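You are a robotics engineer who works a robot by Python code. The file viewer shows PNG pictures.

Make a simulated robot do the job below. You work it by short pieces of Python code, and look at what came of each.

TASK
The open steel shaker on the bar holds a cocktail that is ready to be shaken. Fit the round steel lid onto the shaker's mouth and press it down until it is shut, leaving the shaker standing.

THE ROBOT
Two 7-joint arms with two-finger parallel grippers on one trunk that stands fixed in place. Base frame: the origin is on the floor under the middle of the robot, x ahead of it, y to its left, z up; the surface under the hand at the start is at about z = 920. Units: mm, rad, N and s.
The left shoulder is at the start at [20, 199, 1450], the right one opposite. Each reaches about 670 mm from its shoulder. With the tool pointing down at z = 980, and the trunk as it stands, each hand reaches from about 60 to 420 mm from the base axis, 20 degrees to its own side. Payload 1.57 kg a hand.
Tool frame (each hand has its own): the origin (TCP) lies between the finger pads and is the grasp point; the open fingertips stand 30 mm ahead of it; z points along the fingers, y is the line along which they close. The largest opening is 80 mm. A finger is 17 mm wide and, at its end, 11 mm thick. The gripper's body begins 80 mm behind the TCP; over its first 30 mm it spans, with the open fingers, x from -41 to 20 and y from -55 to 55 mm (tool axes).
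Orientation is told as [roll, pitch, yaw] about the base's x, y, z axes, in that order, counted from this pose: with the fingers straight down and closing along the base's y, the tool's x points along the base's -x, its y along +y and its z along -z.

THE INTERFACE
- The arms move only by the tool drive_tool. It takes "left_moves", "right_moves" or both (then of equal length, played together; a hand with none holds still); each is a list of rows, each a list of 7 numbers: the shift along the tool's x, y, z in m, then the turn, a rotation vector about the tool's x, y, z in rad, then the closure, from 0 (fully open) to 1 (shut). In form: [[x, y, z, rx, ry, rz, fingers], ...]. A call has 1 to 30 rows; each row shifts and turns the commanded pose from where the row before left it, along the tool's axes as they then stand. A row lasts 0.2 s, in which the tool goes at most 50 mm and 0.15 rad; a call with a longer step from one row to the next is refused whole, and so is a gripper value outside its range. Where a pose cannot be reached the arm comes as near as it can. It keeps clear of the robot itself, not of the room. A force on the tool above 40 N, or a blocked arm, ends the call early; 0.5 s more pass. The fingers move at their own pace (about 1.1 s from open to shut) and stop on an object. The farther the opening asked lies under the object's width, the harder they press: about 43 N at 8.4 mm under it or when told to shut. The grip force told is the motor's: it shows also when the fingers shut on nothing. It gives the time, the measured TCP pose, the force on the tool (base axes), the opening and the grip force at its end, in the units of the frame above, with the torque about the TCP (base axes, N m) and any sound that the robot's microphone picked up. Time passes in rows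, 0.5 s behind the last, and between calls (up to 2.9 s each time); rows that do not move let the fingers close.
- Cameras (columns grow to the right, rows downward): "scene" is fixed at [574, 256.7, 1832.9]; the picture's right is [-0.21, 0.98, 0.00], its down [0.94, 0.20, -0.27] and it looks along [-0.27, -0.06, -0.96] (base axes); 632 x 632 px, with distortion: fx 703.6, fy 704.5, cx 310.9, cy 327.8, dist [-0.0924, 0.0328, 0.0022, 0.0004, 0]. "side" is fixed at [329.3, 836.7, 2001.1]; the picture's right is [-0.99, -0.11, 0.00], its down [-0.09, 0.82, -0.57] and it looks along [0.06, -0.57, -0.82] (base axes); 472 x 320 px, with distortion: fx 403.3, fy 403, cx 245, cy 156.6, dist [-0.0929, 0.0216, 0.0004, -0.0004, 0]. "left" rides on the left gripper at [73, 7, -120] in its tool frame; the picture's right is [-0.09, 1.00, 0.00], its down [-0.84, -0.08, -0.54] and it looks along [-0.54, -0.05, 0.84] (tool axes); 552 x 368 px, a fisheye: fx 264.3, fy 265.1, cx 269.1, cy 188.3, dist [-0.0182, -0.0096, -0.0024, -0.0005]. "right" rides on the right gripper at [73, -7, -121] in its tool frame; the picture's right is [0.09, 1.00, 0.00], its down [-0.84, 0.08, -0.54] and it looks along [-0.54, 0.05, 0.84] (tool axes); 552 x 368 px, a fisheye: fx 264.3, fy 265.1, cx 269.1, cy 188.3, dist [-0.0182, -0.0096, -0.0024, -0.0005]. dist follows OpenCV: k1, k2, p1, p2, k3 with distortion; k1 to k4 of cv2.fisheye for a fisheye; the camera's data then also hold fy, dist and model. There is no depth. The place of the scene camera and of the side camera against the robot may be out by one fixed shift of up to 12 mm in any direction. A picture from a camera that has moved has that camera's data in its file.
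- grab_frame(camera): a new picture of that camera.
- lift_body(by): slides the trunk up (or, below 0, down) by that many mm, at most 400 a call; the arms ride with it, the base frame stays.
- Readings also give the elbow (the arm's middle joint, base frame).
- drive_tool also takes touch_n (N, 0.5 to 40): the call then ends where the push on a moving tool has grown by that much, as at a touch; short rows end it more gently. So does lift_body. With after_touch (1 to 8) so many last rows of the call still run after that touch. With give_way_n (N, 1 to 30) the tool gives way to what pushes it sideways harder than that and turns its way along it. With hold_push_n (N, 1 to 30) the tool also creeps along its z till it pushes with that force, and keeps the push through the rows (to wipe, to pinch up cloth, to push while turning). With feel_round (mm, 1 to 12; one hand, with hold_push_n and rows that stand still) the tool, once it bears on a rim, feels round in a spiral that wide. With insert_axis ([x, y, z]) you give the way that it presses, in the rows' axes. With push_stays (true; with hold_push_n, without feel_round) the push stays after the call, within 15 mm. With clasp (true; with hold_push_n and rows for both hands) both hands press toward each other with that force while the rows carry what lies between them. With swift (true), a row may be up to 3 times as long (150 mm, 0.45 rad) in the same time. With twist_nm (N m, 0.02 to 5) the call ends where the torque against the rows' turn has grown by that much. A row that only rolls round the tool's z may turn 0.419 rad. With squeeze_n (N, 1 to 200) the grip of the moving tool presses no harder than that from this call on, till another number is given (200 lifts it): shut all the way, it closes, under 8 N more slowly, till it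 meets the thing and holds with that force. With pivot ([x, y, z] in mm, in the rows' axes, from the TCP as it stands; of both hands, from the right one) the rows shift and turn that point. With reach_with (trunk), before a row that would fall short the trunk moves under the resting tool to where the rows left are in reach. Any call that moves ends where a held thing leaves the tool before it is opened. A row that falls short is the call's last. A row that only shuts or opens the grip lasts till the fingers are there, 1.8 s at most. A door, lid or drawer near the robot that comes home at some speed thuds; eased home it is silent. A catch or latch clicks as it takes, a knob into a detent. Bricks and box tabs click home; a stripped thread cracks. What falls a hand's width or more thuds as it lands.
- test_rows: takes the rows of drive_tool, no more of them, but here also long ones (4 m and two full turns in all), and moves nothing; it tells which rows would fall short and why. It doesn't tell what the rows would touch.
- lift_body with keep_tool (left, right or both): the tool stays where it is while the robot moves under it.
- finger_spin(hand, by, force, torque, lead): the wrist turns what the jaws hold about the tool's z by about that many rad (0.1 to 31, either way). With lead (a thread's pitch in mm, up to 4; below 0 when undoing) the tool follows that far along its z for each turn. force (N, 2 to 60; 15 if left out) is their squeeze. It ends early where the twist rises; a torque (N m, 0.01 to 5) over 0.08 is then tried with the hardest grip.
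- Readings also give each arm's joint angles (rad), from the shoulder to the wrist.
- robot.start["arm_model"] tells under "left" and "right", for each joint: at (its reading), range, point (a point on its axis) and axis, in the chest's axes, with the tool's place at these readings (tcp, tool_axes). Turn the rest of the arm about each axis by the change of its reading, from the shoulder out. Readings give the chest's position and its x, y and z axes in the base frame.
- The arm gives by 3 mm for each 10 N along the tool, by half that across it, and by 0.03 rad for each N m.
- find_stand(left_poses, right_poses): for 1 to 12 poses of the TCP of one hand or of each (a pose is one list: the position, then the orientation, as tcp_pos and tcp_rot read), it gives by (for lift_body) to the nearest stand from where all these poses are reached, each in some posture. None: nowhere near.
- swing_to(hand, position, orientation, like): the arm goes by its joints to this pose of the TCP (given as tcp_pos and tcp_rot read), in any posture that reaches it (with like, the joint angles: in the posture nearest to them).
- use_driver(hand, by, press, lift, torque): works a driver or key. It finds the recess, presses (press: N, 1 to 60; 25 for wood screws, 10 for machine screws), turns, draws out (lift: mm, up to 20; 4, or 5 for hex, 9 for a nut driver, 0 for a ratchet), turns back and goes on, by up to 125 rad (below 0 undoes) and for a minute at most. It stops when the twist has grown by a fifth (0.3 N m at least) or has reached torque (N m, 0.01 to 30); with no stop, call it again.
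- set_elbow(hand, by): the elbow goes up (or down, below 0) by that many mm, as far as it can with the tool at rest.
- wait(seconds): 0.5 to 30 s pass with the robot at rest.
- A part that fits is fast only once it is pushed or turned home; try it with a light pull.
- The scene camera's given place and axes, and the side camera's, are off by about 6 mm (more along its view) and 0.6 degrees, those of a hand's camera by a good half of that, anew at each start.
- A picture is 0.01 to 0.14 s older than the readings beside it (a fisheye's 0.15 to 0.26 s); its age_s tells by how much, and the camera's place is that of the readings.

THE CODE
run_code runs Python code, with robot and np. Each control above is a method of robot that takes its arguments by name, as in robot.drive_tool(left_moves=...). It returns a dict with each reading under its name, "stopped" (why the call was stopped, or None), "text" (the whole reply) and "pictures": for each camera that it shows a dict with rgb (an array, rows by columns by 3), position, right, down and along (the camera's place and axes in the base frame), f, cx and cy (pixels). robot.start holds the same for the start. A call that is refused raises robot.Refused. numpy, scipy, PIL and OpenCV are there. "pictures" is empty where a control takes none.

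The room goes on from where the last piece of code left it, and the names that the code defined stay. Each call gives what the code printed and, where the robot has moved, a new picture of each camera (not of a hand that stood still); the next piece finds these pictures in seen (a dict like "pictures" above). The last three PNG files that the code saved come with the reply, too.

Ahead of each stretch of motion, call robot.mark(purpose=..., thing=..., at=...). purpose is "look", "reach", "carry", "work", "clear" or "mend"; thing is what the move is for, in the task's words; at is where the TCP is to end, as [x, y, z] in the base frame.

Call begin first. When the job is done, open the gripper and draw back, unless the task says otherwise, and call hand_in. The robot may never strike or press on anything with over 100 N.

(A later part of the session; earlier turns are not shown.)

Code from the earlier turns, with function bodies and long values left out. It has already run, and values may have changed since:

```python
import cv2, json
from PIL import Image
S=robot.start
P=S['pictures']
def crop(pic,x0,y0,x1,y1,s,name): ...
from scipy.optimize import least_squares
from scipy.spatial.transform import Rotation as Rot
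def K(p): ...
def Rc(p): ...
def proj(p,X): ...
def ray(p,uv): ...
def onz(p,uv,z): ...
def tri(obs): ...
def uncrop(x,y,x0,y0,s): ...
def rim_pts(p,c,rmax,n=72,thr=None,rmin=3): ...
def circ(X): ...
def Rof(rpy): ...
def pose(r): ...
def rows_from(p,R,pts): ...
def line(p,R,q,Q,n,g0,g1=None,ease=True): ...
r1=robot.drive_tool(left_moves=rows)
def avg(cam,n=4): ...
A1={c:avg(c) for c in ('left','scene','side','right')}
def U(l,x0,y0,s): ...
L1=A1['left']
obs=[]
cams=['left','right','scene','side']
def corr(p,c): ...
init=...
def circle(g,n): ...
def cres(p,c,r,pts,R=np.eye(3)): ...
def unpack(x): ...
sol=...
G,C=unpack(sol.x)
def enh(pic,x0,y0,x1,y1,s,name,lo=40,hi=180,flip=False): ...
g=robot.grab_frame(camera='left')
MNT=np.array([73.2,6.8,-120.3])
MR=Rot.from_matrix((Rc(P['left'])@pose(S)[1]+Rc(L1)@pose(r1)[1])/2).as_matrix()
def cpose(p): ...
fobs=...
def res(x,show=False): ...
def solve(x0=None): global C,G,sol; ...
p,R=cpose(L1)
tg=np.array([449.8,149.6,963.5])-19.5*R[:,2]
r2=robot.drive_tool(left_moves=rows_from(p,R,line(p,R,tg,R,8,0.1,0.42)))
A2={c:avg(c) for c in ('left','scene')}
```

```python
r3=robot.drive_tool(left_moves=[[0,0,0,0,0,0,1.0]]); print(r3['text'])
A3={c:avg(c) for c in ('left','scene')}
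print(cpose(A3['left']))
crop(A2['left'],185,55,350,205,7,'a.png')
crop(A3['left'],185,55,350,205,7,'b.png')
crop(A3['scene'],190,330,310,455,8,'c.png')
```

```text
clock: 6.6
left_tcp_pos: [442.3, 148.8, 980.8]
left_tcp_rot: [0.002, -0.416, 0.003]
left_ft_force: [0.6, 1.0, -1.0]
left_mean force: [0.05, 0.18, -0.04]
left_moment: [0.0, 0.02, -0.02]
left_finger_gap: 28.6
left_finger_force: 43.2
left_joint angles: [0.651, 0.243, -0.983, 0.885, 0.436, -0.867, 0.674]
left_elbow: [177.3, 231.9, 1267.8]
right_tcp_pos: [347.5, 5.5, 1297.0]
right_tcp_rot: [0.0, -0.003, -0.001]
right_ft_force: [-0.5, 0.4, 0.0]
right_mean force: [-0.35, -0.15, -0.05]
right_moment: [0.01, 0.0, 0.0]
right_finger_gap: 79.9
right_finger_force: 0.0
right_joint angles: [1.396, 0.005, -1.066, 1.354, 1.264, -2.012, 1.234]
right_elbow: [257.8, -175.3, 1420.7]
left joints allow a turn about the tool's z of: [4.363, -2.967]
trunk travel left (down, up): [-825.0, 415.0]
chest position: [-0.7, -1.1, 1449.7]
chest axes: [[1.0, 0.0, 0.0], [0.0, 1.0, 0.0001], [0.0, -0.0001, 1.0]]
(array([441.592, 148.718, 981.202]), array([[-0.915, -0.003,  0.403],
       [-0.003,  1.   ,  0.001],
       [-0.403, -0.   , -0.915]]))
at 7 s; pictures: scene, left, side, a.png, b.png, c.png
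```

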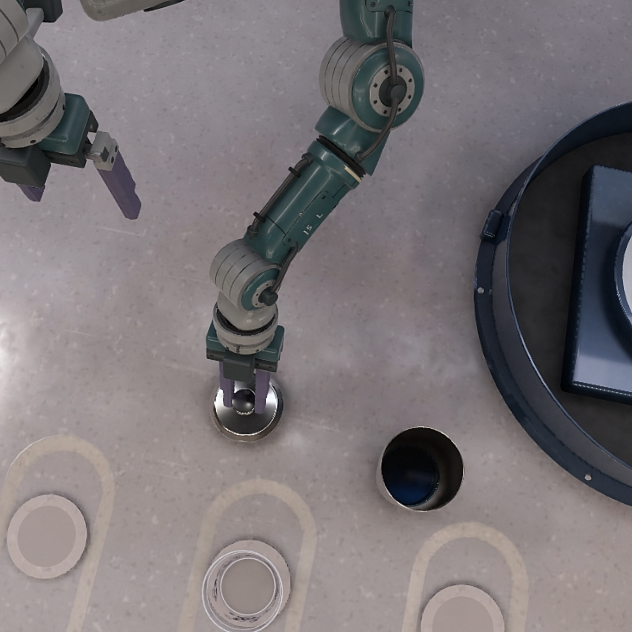

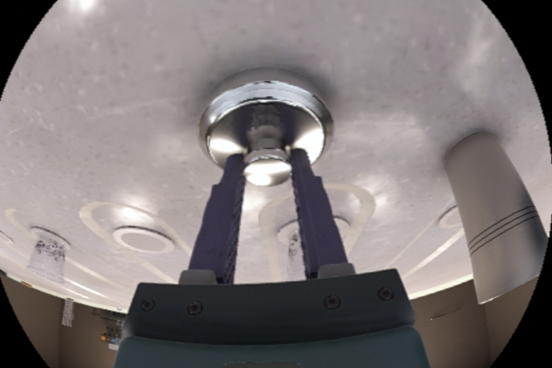

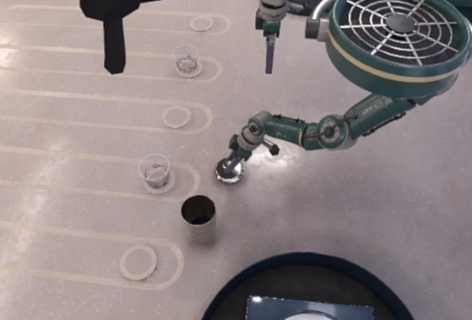

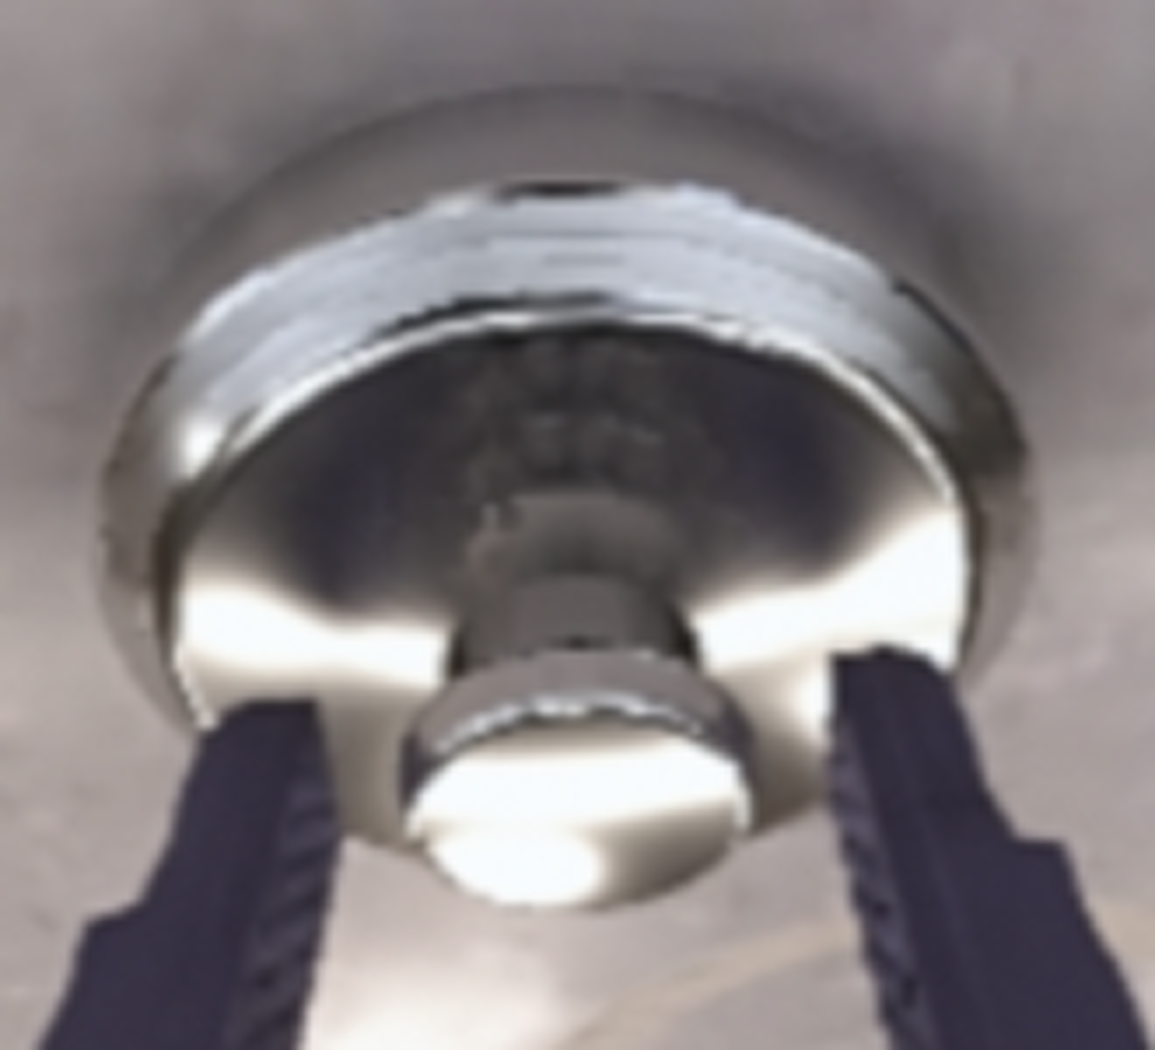

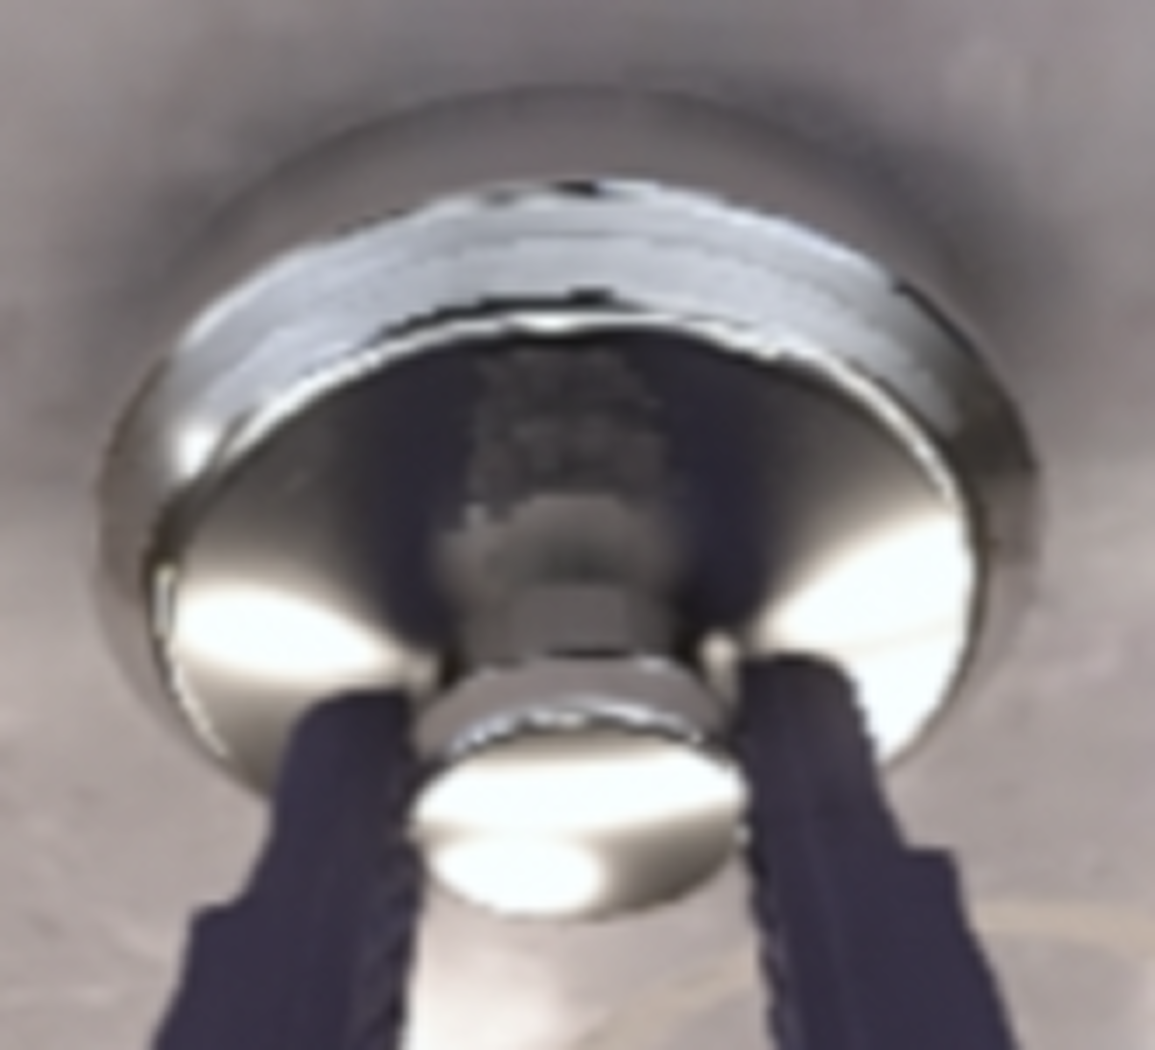

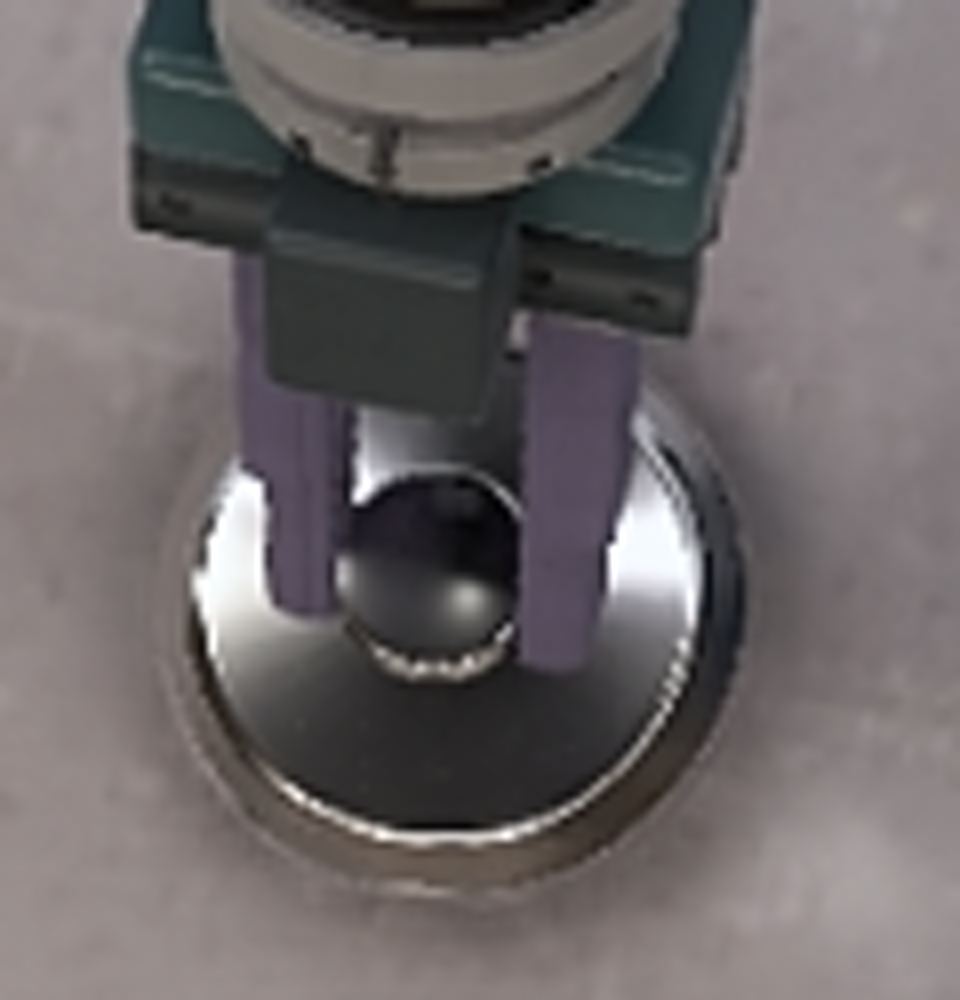

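```python
p,R=cpose(A3['left']); Rg=R.copy()
off=np.array([449.8,149.3,920.5])-p
end=np.array([498,364.5,1069.2+25])-off
B=[p,p+[0,0,200],np.array([455,200,1205.]),end]; n=17; pts=[]
for i in range(1,n+1):
    s=(1-np.cos(np.pi*i/n))/2
    q=(1-s)**3*B[0]+3*s*(1-s)**2*B[1]+3*s*s*(1-s)*B[2]+s**3*B[3]; pts.append((q,R,1))
    b=q+off; print(b.round(0),round(np.hypot(b[0]-498,b[1]-364.5)-93),round(b[2]-1069))
    assert np.hypot(b[0]-498,b[1]-364.5)-93>25 or b[2]-1069>20
rows=rows_from(p,R,pts); t=robot.test_rows(left_moves=rows)['text']; print(t)
if 'every row' in t:
    robot.mark(purpose='carry',thing='round steel lid',at=[float(x) for x in end])
    r4=robot.drive_tool(left_moves=rows); print(end); print(r4['text'])
    A4={c:avg(c) for c in ('left','scene','side','right')}
    print(cpose(A4['left']))
    crop(A4['left'],175,0,360,205,6,'a.png')
    crop(A4['scene'],365,390,490,525,8,'b.png')
    crop(A4['right'],390,135,510,265,8,'c.png')
```

```text
[450. 149. 926.] 128 -143
[450. 149. 940.] 127 -129
[450. 150. 963.] 127 -106
[451. 152. 990.] 125 -79
[ 451.  156. 1020.] 121 -49
[ 453.  162. 1048.] 114 -21
[ 455.  173. 1074.] 104 5
[ 459.  187. 1093.] 89 24
[ 463.  205. 1107.] 70 38
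[ 468.  228. 1115.] 47 46
[ 474.  253. 1117.] 21 48
[ 480.  280. 1115.] -6 46
[ 485.  306. 1110.] -33 41
[ 491.  330. 1104.] -57 35
[ 495.  348. 1099.] -76 30
[ 497.  360. 1095.] -89 26
[ 498.  364. 1094.] -93 25
every row is in reach
[ 489.792  363.918 1154.902]
clock: 10.5
left_tcp_pos: [489.1, 363.5, 1154.9]
left_tcp_rot: [0.002, -0.421, 0.0]
left_ft_force: [-0.4, 0.6, -1.5]
left_moment: [0.0, -0.01, -0.01]
left_finger_gap: 28.6
left_finger_force: 43.1
left_joint angles: [0.909, 0.733, -0.67, 0.991, 0.941, -1.203, 0.021]
left_elbow: [179.0, 349.1, 1349.6]
right_tcp_pos: [347.4, 5.4, 1297.0]
right_tcp_rot: [0.0, -0.003, -0.001]
right_ft_force: [0.3, 0.9, -0.6]
right_moment: [0.01, -0.01, 0.02]
right_finger_gap: 79.9
right_finger_force: 0.0
right_joint angles: [1.395, 0.005, -1.066, 1.354, 1.264, -2.011, 1.234]
right_elbow: [257.8, -175.3, 1420.7]
left joints allow a turn about the tool's z of: [3.142, -3.84]
trunk travel left (down, up): [-825.0, 415.0]
chest position: [-0.7, -1.1, 1449.9]
chest axes: [[1.0, 0.0, -0.0001], [0.0, 1.0, -0.0001], [0.0001, 0.0001, 1.0]]
(array([ 489.813,  364.947, 1156.304]), array([[-0.912, -0.002,  0.41 ],
       [-0.002,  1.   ,  0.001],
       [-0.41 , -0.   , -0.912]]))
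at 10 s; pictures: scene, left, side, a.png, b.png, c.png
```

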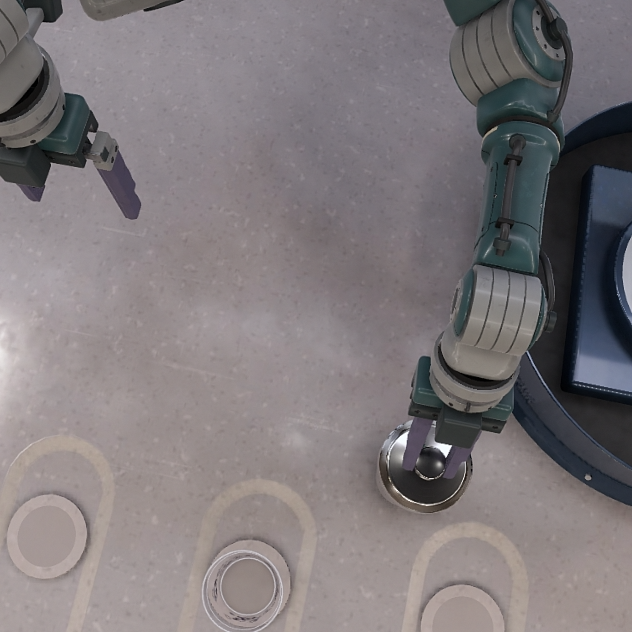

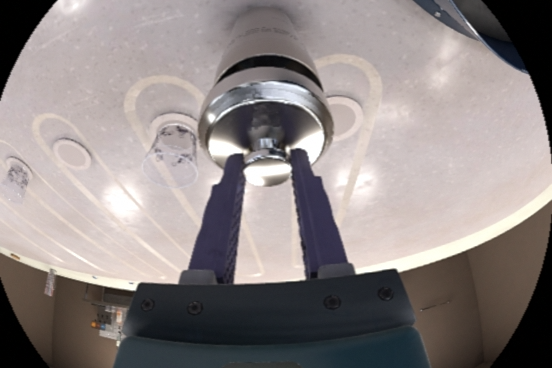

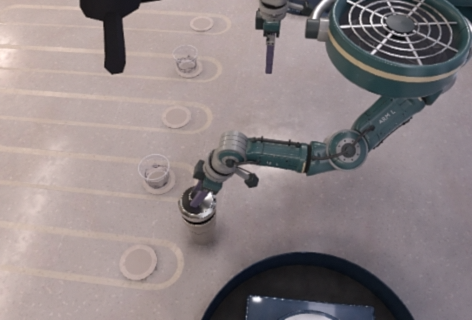

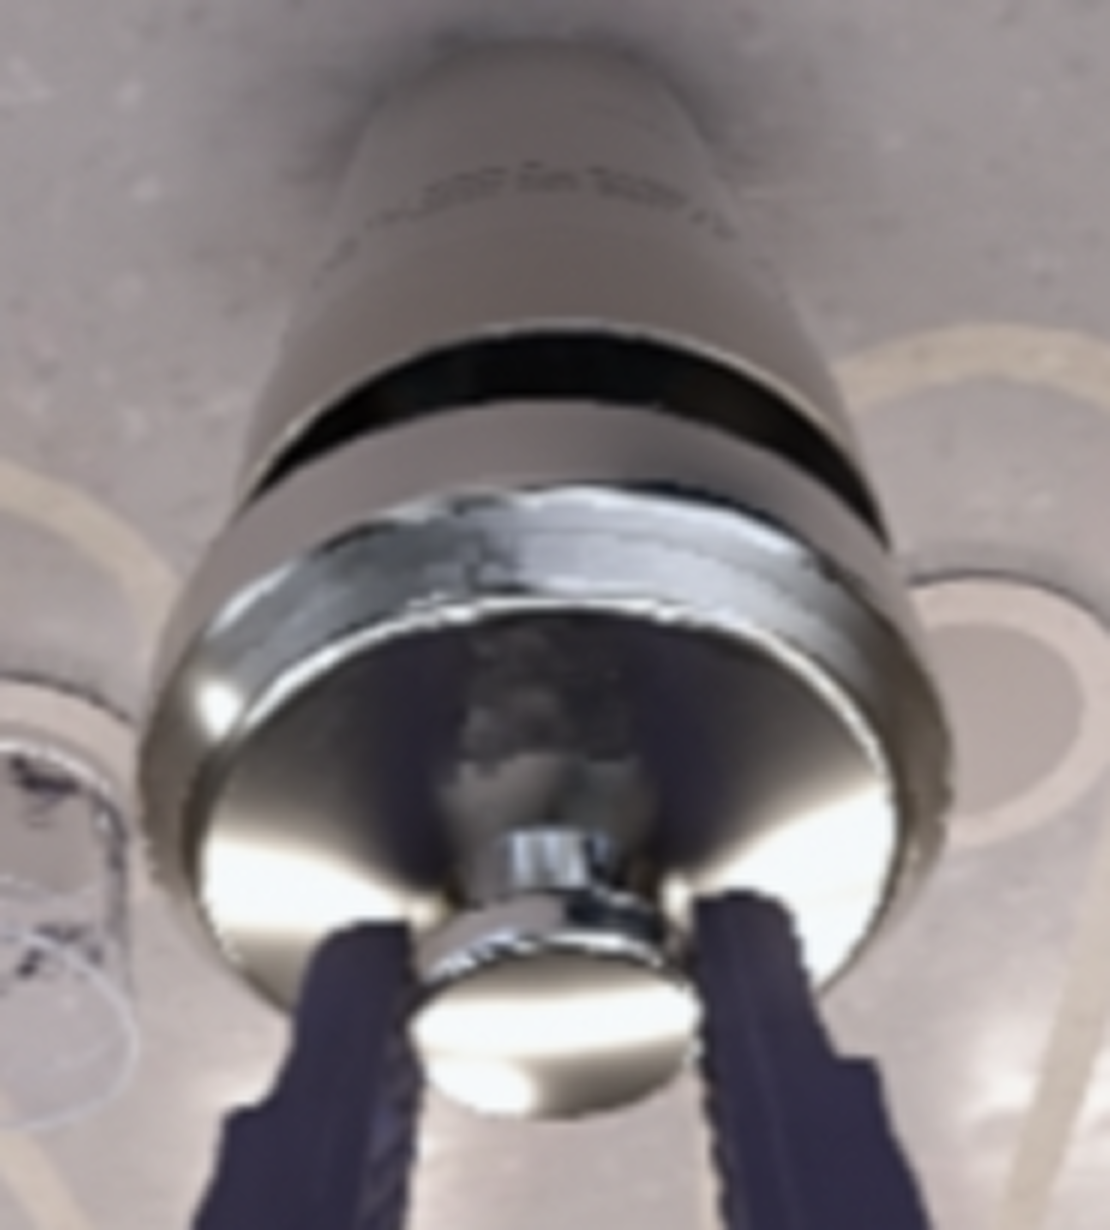

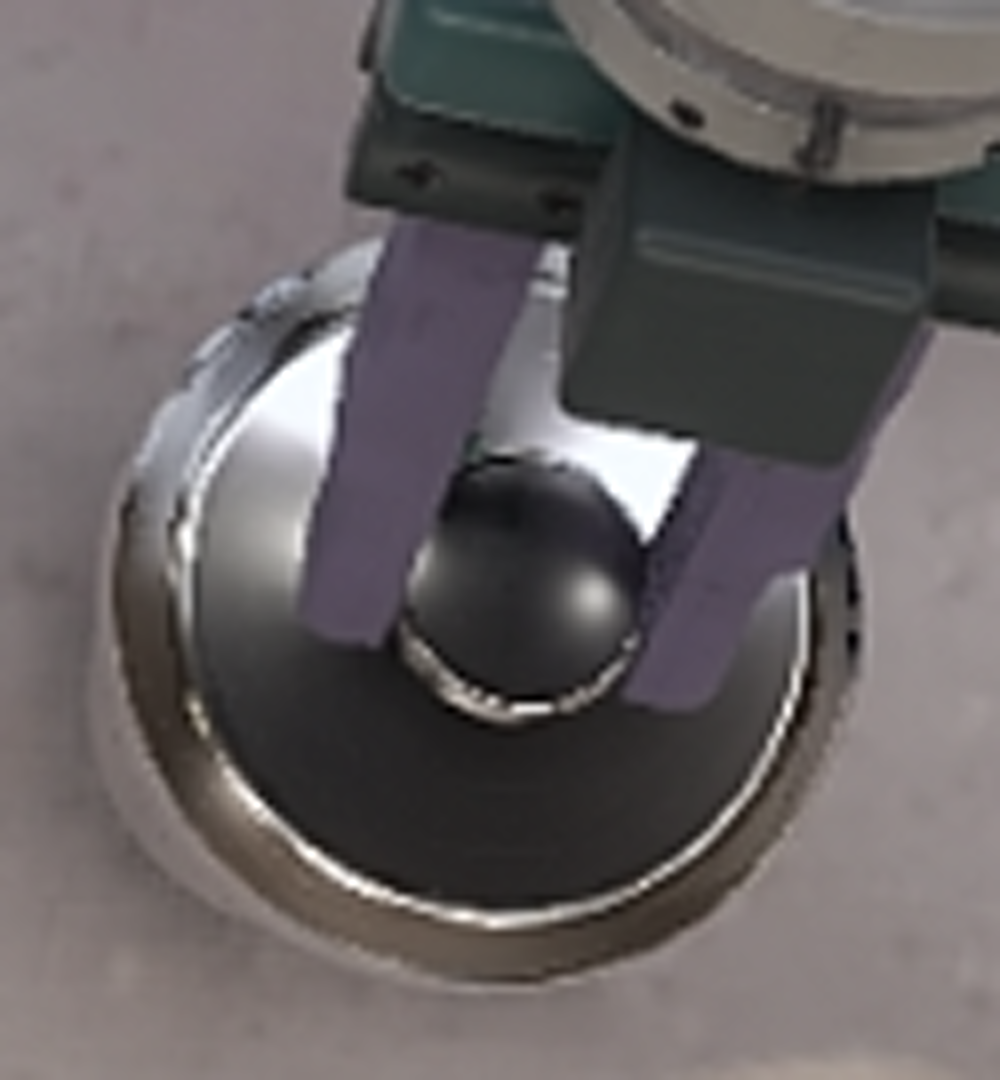

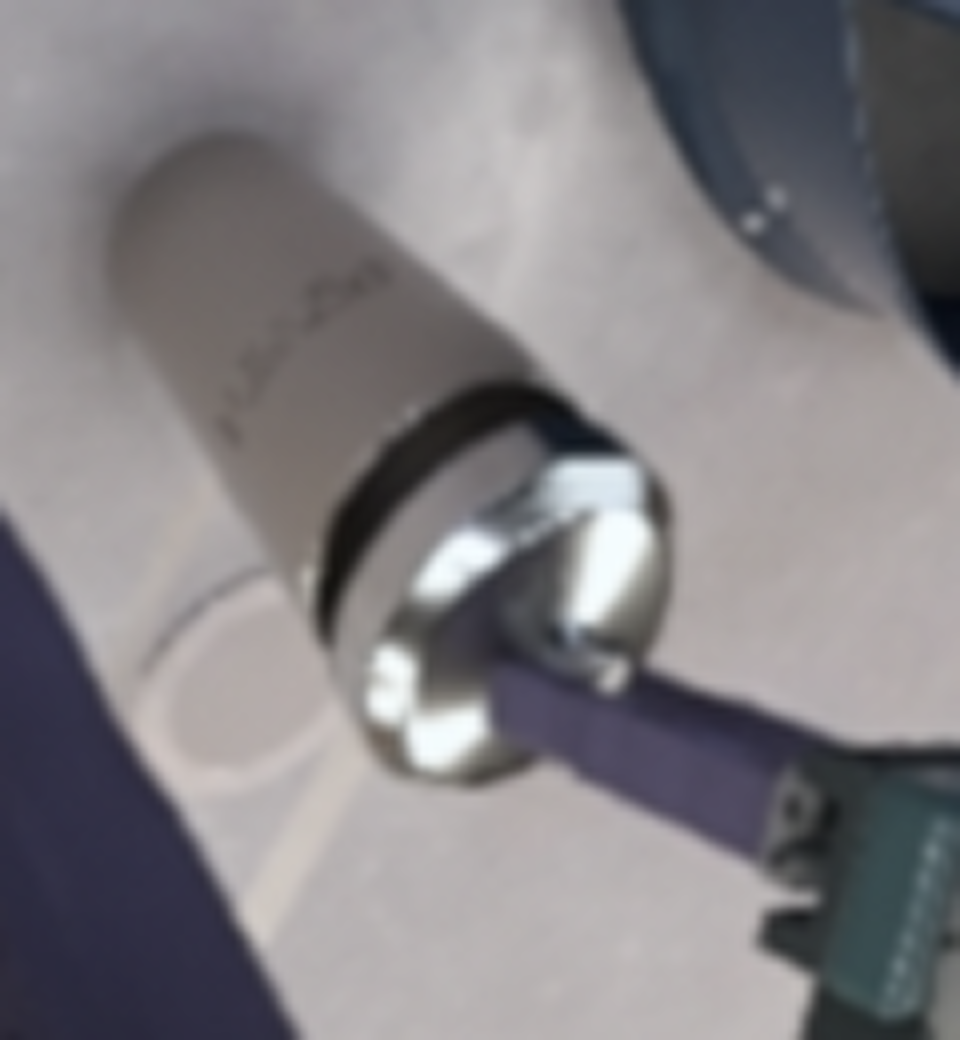

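```python
L2,L3,L4=A2['left'],A3['left'],A4['left']
def edge_cols(p,xs,y0,y1):
    g=p['rgb'].astype(float).mean(2); up=[];lo=[]
    for x in xs:
        v=g[y0:y1,x]; idx=np.where(v<45)[0]
        if len(idx)<3: continue
        a=idx[0]; b=a
        while b+1<len(v) and v[b+1]<62: b+=1
        while v[a-1]<62: a-=1
        if b+1>=len(v): continue
        up.append([x,y0+a-(62-v[a])/(v[a-1]-v[a])]); lo.append([x,y0+b+(62-v[b])/(v[b+1]-v[b])])
    return np.array(up),np.array(lo)
up,lo=edge_cols(L4,range(220,321,6),45,92); print(len(up))
O=[(n,p,cn,pts,0) for n,p,cn,pts in obs if cn!='lbase']
O+=[('left',L2,'sh',U([(180,660),(183,560),(230,455),(290,402),(370,355),(450,327),(520,317),(620,315),(720,323),(800,350),(870,400),(940,485),(966,570),(955,655),(203,715)],185,55,7),0),
    ('left',L2,'sk',U([(100,540),(135,410),(205,310),(290,255),(380,215),(480,186),(570,180),(690,185),(800,228),(900,283),(980,365),(1030,470),(1030,580)],185,55,7),0),
    ('left',L2,'kt',U([(412,820),(445,745),(500,715),(560,703),(620,707),(680,722),(738,780),(742,825),(690,878),(570,908),(460,885)],185,55,7),0),
    ('left',L4,'rim_in',up,1),('left',L4,'lbase',lo,1),
    ('left',L4,'sbase',U([(400,90),(450,55),(530,38),(600,45),(660,80)],175,0,6),1),
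    ('left',L4,'sh',U([(203,880),(215,770),(255,710),(320,657),(400,618),(480,607),(560,603),(660,610),(740,632),(820,690),(875,760),(897,830),(875,920),(225,945)],175,0,6),1),
    ('left',L4,'sk',U([(138,790),(165,690),(225,605),(300,552),(380,515),(470,490),(560,483),(660,485),(760,520),(850,585),(915,660),(953,760),(940,850)],175,0,6),1),
    ('left',L4,'kt',U([(415,1025),(450,970),(500,948),(560,940),(620,948),(660,963),(697,1010),(650,1088),(550,1117),(460,1098)],175,0,6),1),
    ('scene',A4['scene'],'sh',U([(310,340),(240,415),(190,510),(183,600),(200,715),(250,805),(330,870),(410,908),(490,920),(580,912),(660,877),(740,803),(790,715),(808,620)],365,390,8),1),
    ('scene',A4['scene'],'sk',U([(370,242),(260,297),(170,400),(120,500),(110,600),(140,730),(200,840),(290,920),(400,972),(500,985),(620,968),(720,905),(800,810),(850,700),(862,600)],365,390,8),1),
    ('scene',A4['scene'],'kt',U([(412,590),(420,650),(460,692),(530,708),(590,692),(635,645),(640,530),(590,470),(520,453),(465,475)],365,390,8),1),
    ('right',A4['right'],'rim_in',U([(320,600),(330,535),(370,475),(425,420),(480,385),(525,380),(570,405)],390,135,8),1),
    ('right',A4['right'],'lbase',U([(336,620),(360,555),(405,500),(460,450),(510,422)],390,135,8),1),
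    ('right',A4['right'],'sk',U([(368,690),(395,615),(440,545),(560,460),(630,457),(668,510),(665,620),(520,762),(450,785),(385,760)],390,135,8),1)]
init.update({k:float(v) for k,v in G.items()}); init.update(hx=498,hy=365,hz=174,hrx=0,hry=0)
lp=[P['left'],L1,L2,L4]
for i in range(4):
    for a in 'xyzabc': init[f'n{i}{a}']=0
names=list(init)
def cam_of(n,p,g,C):
    c=C[n].copy()
    for i,q in enumerate(lp):
        if q is p: c=c+np.array([g[f'n{i}{a}'] for a in 'xyzabc'])*[.5,.5,.5,.0015,.0015,.0015]
    return corr(p,c)
def res(x,show=False):
    g,C=unpack(x); out=[]
    Rh=Rot.from_rotvec([g['hrx']/100,g['hry']/100,0]).as_matrix()
    for n,p,cn,pts,st in O:
        c,r=circle(g,cn); Rr=np.eye(3)
        if st and cn not in('rim_in','sbase'):
            Rr=Rh; c=np.array([g['hx'],g['hy'],g['zt']+g['hz']])+Rh@[0,0,c[2]-g['zt']]
        e=cres(cam_of(n,p,g,C),c,r,pts,Rr); out+=list(e/.5*min(1,np.sqrt(10/len(e))))
        if show: print(n,cn,st,round(e.mean(),2),round(e.std(),2))
    for n,p,l,gap,sy,sx,uv in fobs:
        t,R=cpose(l); X=t+R@[g['fx']+sx*g['fw'],sy*(gap/2+g['fg']),g['fz']]
        out+=list((proj(corr(p,C[n]),X)[0]-uv)/.6)
    for n in cams:
        s=(np.array([2.5,2.5,5]),.005) if n in('left','right') else (7,.008)
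        out+=list(C[n][:3]/s[0])+list(C[n][3:]/s[1])
    out+=[g['fx']/.5,(g['fw']-8)/1,(g['fz']-30)/.5,(g['zt']-920)/8,g['fg']/.7]+[g[k] for k in names if k[0]=='n']
    return np.array(out)
solve()
cov=np.linalg.inv(sol.jac.T@sol.jac)
def dif(a,b):
    v=np.zeros(len(sol.x)); v[24+names.index(a)]=1; v[24+names.index(b)]=-1; return round(G[a]-G[b],2),round(np.sqrt(v@cov@v),2)
print(dif('sx','hx'),dif('sy','hy'),'gap',G['zt']+G['hz']-G['rim_in_z'])
print('hand turn since grasp',Rot.from_matrix(cpose(L4)[1]@Rg.T).as_rotvec())
```

```text
17
scene rim_in 0 -0.35 0.54
side rim_in 0 0.13 0.24
right rim_in 0 0.22 0.64
left rim_in 0 0.2 0.33
left rim_in 0 0.29 0.4
left sbase 0 0.2 0.12
left sbase 0 0.24 0.28
right sbase 0 0.39 0.27
scene sbase 0 -0.48 0.14
left sh 0 -0.03 0.39
scene sh 0 -0.23 0.39
right sh 0 -0.12 0.47
left sk 0 0.09 0.37
scene sk 0 0.0 0.35
left kt 0 -0.21 0.33
scene kt 0 -0.29 0.28
right kt 0 0.32 0.31
left sh 0 0.23 0.57
left sk 0 -0.01 0.55
left kt 0 -0.01 0.29
left rim_in 1 -0.09 0.2
left lbase 1 0.1 0.2
left sbase 1 -0.11 0.2
left sh 1 -0.03 0.54
left sk 1 -0.17 0.64
left kt 1 0.22 0.33
scene sh 1 -0.05 0.45
scene sk 1 0.04 0.42
scene kt 1 -0.02 0.57
right rim_in 1 0.78 0.35
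right lbase 1 -0.78 0.2
right sk 1 0.15 0.45
{'sx': (497.4, 0.8), 'sy': (366.9, 0.5), 'lx': (450.2, 0.6), 'ly': (149.4, 0.3), 'zt': (920.6, 1.0), 'rim_in_r': (43.8, 0.2), 'rim_in_z': (1070.0, 0.8), 'sbase_r': (36.0, 0.4), 'sh_r': (39.9, 0.1), 'sh_z': (941.4, 0.8), 'lbase_r': (50.1, 0.4), 'sk_r': (47.8, 0.1), 'sk_z': (933.4, 0.8), 'kt_r': (15.3, 0.1), 'kt_z': (963.8, 0.8), 'fx': (0.2, 0.5), 'fw': (7.9, 0.2), 'fz': (30.0, 0.5), 'fg': (1.2, 0.2), 'hx': (498.0, 0.8), 'hy': (364.2, 0.5), 'hz': (176.0, 0.6), 'hrx': (0.0, 0.5), 'hry': (-0.7, 0.6), 'n0x': (0.8, 0.9), 'n0y': (0.2, 0.9), 'n0z': (-0.3, 1.0), 'n0a': (0.2, 0.8), 'n0b': (-1.1, 0.9), 'n0c': (0.2, 1.0), 'n1x': (-0.7, 0.7), 'n1y': (-1.0, 0.8), 'n1z': (-0.1, 0.8), 'n1a': (-0.8, 0.9), 'n1b': (0.6, 0.9), 'n1c': (-0.3, 0.9), 'n2x': (1.2, 0.7), 'n2y': (1.0, 0.8), 'n2z': (-1.4, 0.8), 'n2a': (0.1, 0.9), 'n2b': (-0.5, 0.9), 'n2c': (0.1, 1.0), 'n3x': (-1.1, 0.9), 'n3y': (-0.8, 0.8), 'n3z': (1.1, 0.9), 'n3a': (0.1, 0.9), 'n3b': (0.7, 0.9), 'n3c': (0.3, 0.9)}
{'left': [0.6055, -2.1247, -10.5376, -0.0015, -0.0046, 0.0021], 'right': [-1.3038, 3.5419, 2.9536, 0.0006, -0.0021, 0.0033], 'scene': [2.4436, 7.9335, -5.2984, -0.0014, -0.0006, 0.0078], 'side': [2.7777, -0.6715, -3.5441, -0.0023, -0.0029, 0.0007]}
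(np.float64(-0.61), np.float64(0.29)) (np.float64(2.69), np.float64(0.23)) gap 26.651814666644896
hand turn since grasp [-0.    -0.008 -0.001]
at 10 s; pictures: none, as the robot has not moved
```

```python
x_prev=sol.x.copy(); init.update({k:float(v) for k,v in G.items()}); init.update(lbase_z=918,Fleft=0,Fright=0,Fscene=0,Fside=0); init['lbase_r']=48; names=list(init)
cam_of0=cam_of; res0=res
def cam_of(n,p,g,C):
    o=cam_of0(n,p,g,C); s=1+g['F'+n]*.01; o['f']=o['f']*s; o['fy']=o['fy']*s; return o
fobs0=fobs; fobs=[]
def res(x,show=False):
    g,C=unpack(x); out=list(res0(x,show))
    for n,p,l,gap,sy,sx,uv in fobs0:
        t,R=cpose(l); X=t+R@[g['fx']+sx*g['fw'],sy*(gap/2+g['fg']),g['fz']]
        out+=list((proj(cam_of(n,dict(p),g,C),X)[0]-uv)/.6)
    return np.array(out+[g['F'+n]/1.0 for n in cams]+[(g['lbase_r']-g['sk_r'])/.3,(g['lbase_z']-g['zt'])/2])
solve(np.r_[x_prev[:24],list(init.values())])
cov=np.linalg.inv(sol.jac.T@sol.jac)
print(dif('sx','hx'),dif('sy','hy'),'gap',G['lbase_z']+G['hz']-G['rim_in_z'])
```

```text
scene rim_in 0 -0.28 0.52
side rim_in 0 0.1 0.24
right rim_in 0 0.17 0.65
left rim_in 0 0.15 0.33
left rim_in 0 0.18 0.37
left sbase 0 0.04 0.14
left sbase 0 0.24 0.33
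right sbase 0 0.4 0.31
scene sbase 0 -0.3 0.19
left sh 0 -0.07 0.41
scene sh 0 -0.25 0.38
right sh 0 -0.13 0.47
left sk 0 0.05 0.37
scene sk 0 -0.03 0.34
left kt 0 -0.19 0.35
scene kt 0 -0.3 0.24
right kt 0 0.32 0.3
left sh 0 0.21 0.57
left sk 0 -0.03 0.54
left kt 0 -0.01 0.29
left rim_in 1 -0.05 0.2
left lbase 1 0.01 0.26
left sbase 1 -0.13 0.18
left sh 1 0.02 0.56
left sk 1 -0.06 0.65
left kt 1 0.18 0.34
scene sh 1 -0.02 0.46
scene sk 1 0.06 0.39
scene kt 1 0.02 0.56
right rim_in 1 0.67 0.32
right lbase 1 -0.34 0.17
right sk 1 0.05 0.44
{'sx': (497.2, 0.8), 'sy': (366.8, 0.5), 'lx': (450.3, 0.6), 'ly': (149.4, 0.3), 'zt': (922.3, 1.1), 'rim_in_r': (43.8, 0.2), 'rim_in_z': (1070.6, 0.9), 'sbase_r': (36.6, 0.4), 'sh_r': (39.8, 0.1), 'sh_z': (941.3, 0.8), 'lbase_r': (48.0, 0.3), 'sk_r': (47.8, 0.1), 'sk_z': (933.3, 0.8), 'kt_r': (15.3, 0.1), 'kt_z': (963.7, 0.8), 'fx': (0.1, 0.5), 'fw': (7.9, 0.2), 'fz': (30.0, 0.5), 'fg': (1.2, 0.2), 'hx': (497.6, 0.8), 'hy': (364.2, 0.5), 'hz': (176.7, 0.6), 'hrx': (-0.0, 0.5), 'hry': (-0.4, 0.6), 'n0x': (0.9, 0.9), 'n0y': (0.1, 0.9), 'n0z': (-0.3, 1.0), 'n0a': (0.0, 0.8), 'n0b': (-1.3, 0.9), 'n0c': (0.2, 1.0), 'n1x': (-0.6, 0.7), 'n1y': (-1.0, 0.8), 'n1z': (0.2, 0.8), 'n1a': (-0.7, 0.9), 'n1b': (0.7, 0.9), 'n1c': (-0.6, 0.9), 'n2x': (1.1, 0.7), 'n2y': (0.8, 0.8), 'n2z': (-1.2, 0.8), 'n2a': (0.1, 0.9), 'n2b': (-0.5, 0.9), 'n2c': (0.1, 1.0), 'n3x': (-1.2, 0.9), 'n3y': (-0.4, 0.8), 'n3z': (0.5, 0.9), 'n3a': (0.3, 0.9), 'n3b': (0.8, 0.9), 'n3c': (0.4, 1.0), 'lbase_z': (916.7, 1.0), 'Fleft': (-0.6, 0.4), 'Fright': (-0.6, 0.6), 'Fscene': (-0.4, 0.6), 'Fside': (-0.5, 0.8)}
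{'left': [0.7905, -2.1551, -9.4246, -0.0009, -0.0035, 0.0009], 'right': [-1.5584, 3.1465, 6.1073, 0.0017, -0.0025, 0.0035], 'scene': [3.5337, 6.384, -1.9715, 0.0005, 0.0006, 0.0075], 'side': [2.7802, -1.1175, -2.396, -0.0027, -0.0035, 0.0007]}
(np.float64(-0.46), np.float64(0.28)) (np.float64(2.63), np.float64(0.22)) gap 22.82132656969111
at 10 s; pictures: none, as the robot has not moved
```

```python
p,R=cpose(L4); Rn=Rot.from_rotvec([0,0.006,0]).as_matrix()@R
offt=Rg.T@off
tg=p+R@offt+[-0.5,2.6,-19]-Rn@offt
robot.mark(purpose='carry',thing='round steel lid',at=[float(x) for x in tg])
r5=robot.drive_tool(left_moves=rows_from(p,R,line(p,R,tg,Rn,5,1)),touch_n=4); print(tg); print(r5['text'])
A5={c:avg(c) for c in ('left','scene','right')}
print(cpose(A5['left']))
crop(A5['left'],175,0,360,205,6,'a.png')
crop(A5['scene'],365,390,490,525,8,'b.png')
crop(A5['right'],390,135,510,265,8,'c.png')
```

```text
[ 489.676  367.547 1137.355]
clock: 11.9
left_tcp_pos: [489.2, 367.7, 1135.9]
left_tcp_rot: [-0.002, -0.415, 0.002]
left_ft_force: [-0.1, 0.6, -0.9]
left_moment: [0.02, 0.02, -0.01]
left_finger_gap: 28.6
left_finger_force: 43.0
left_joint angles: [0.901, 0.703, -0.672, 0.906, 0.942, -1.15, -0.026]
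left_elbow: [184.9, 341.4, 1348.2]
right_tcp_pos: [347.4, 5.5, 1297.0]
right_tcp_rot: [0.0, -0.002, -0.001]
right_ft_force: [-0.1, -0.6, -0.2]
right_moment: [0.0, 0.01, 0.02]
right_finger_gap: 79.9
right_finger_force: 0.2
right_joint angles: [1.395, 0.005, -1.066, 1.354, 1.264, -2.011, 1.234]
right_elbow: [257.8, -175.3, 1420.7]
left joints allow a turn about the tool's z of: [2.967, -3.84]
trunk travel left (down, up): [-825.0, 415.0]
chest position: [-0.7, -1.1, 1449.9]
chest axes: [[1.0, 0.0, -0.0001], [0.0, 1.0, -0.0001], [0.0001, 0.0001, 1.0]]
(array([ 488.079,  366.832, 1138.129]), array([[-0.916, -0.001,  0.401],
       [-0.002,  1.   , -0.002],
       [-0.401, -0.003, -0.916]]))
at 12 s; pictures: scene, left, side, a.png, b.png, c.png
```

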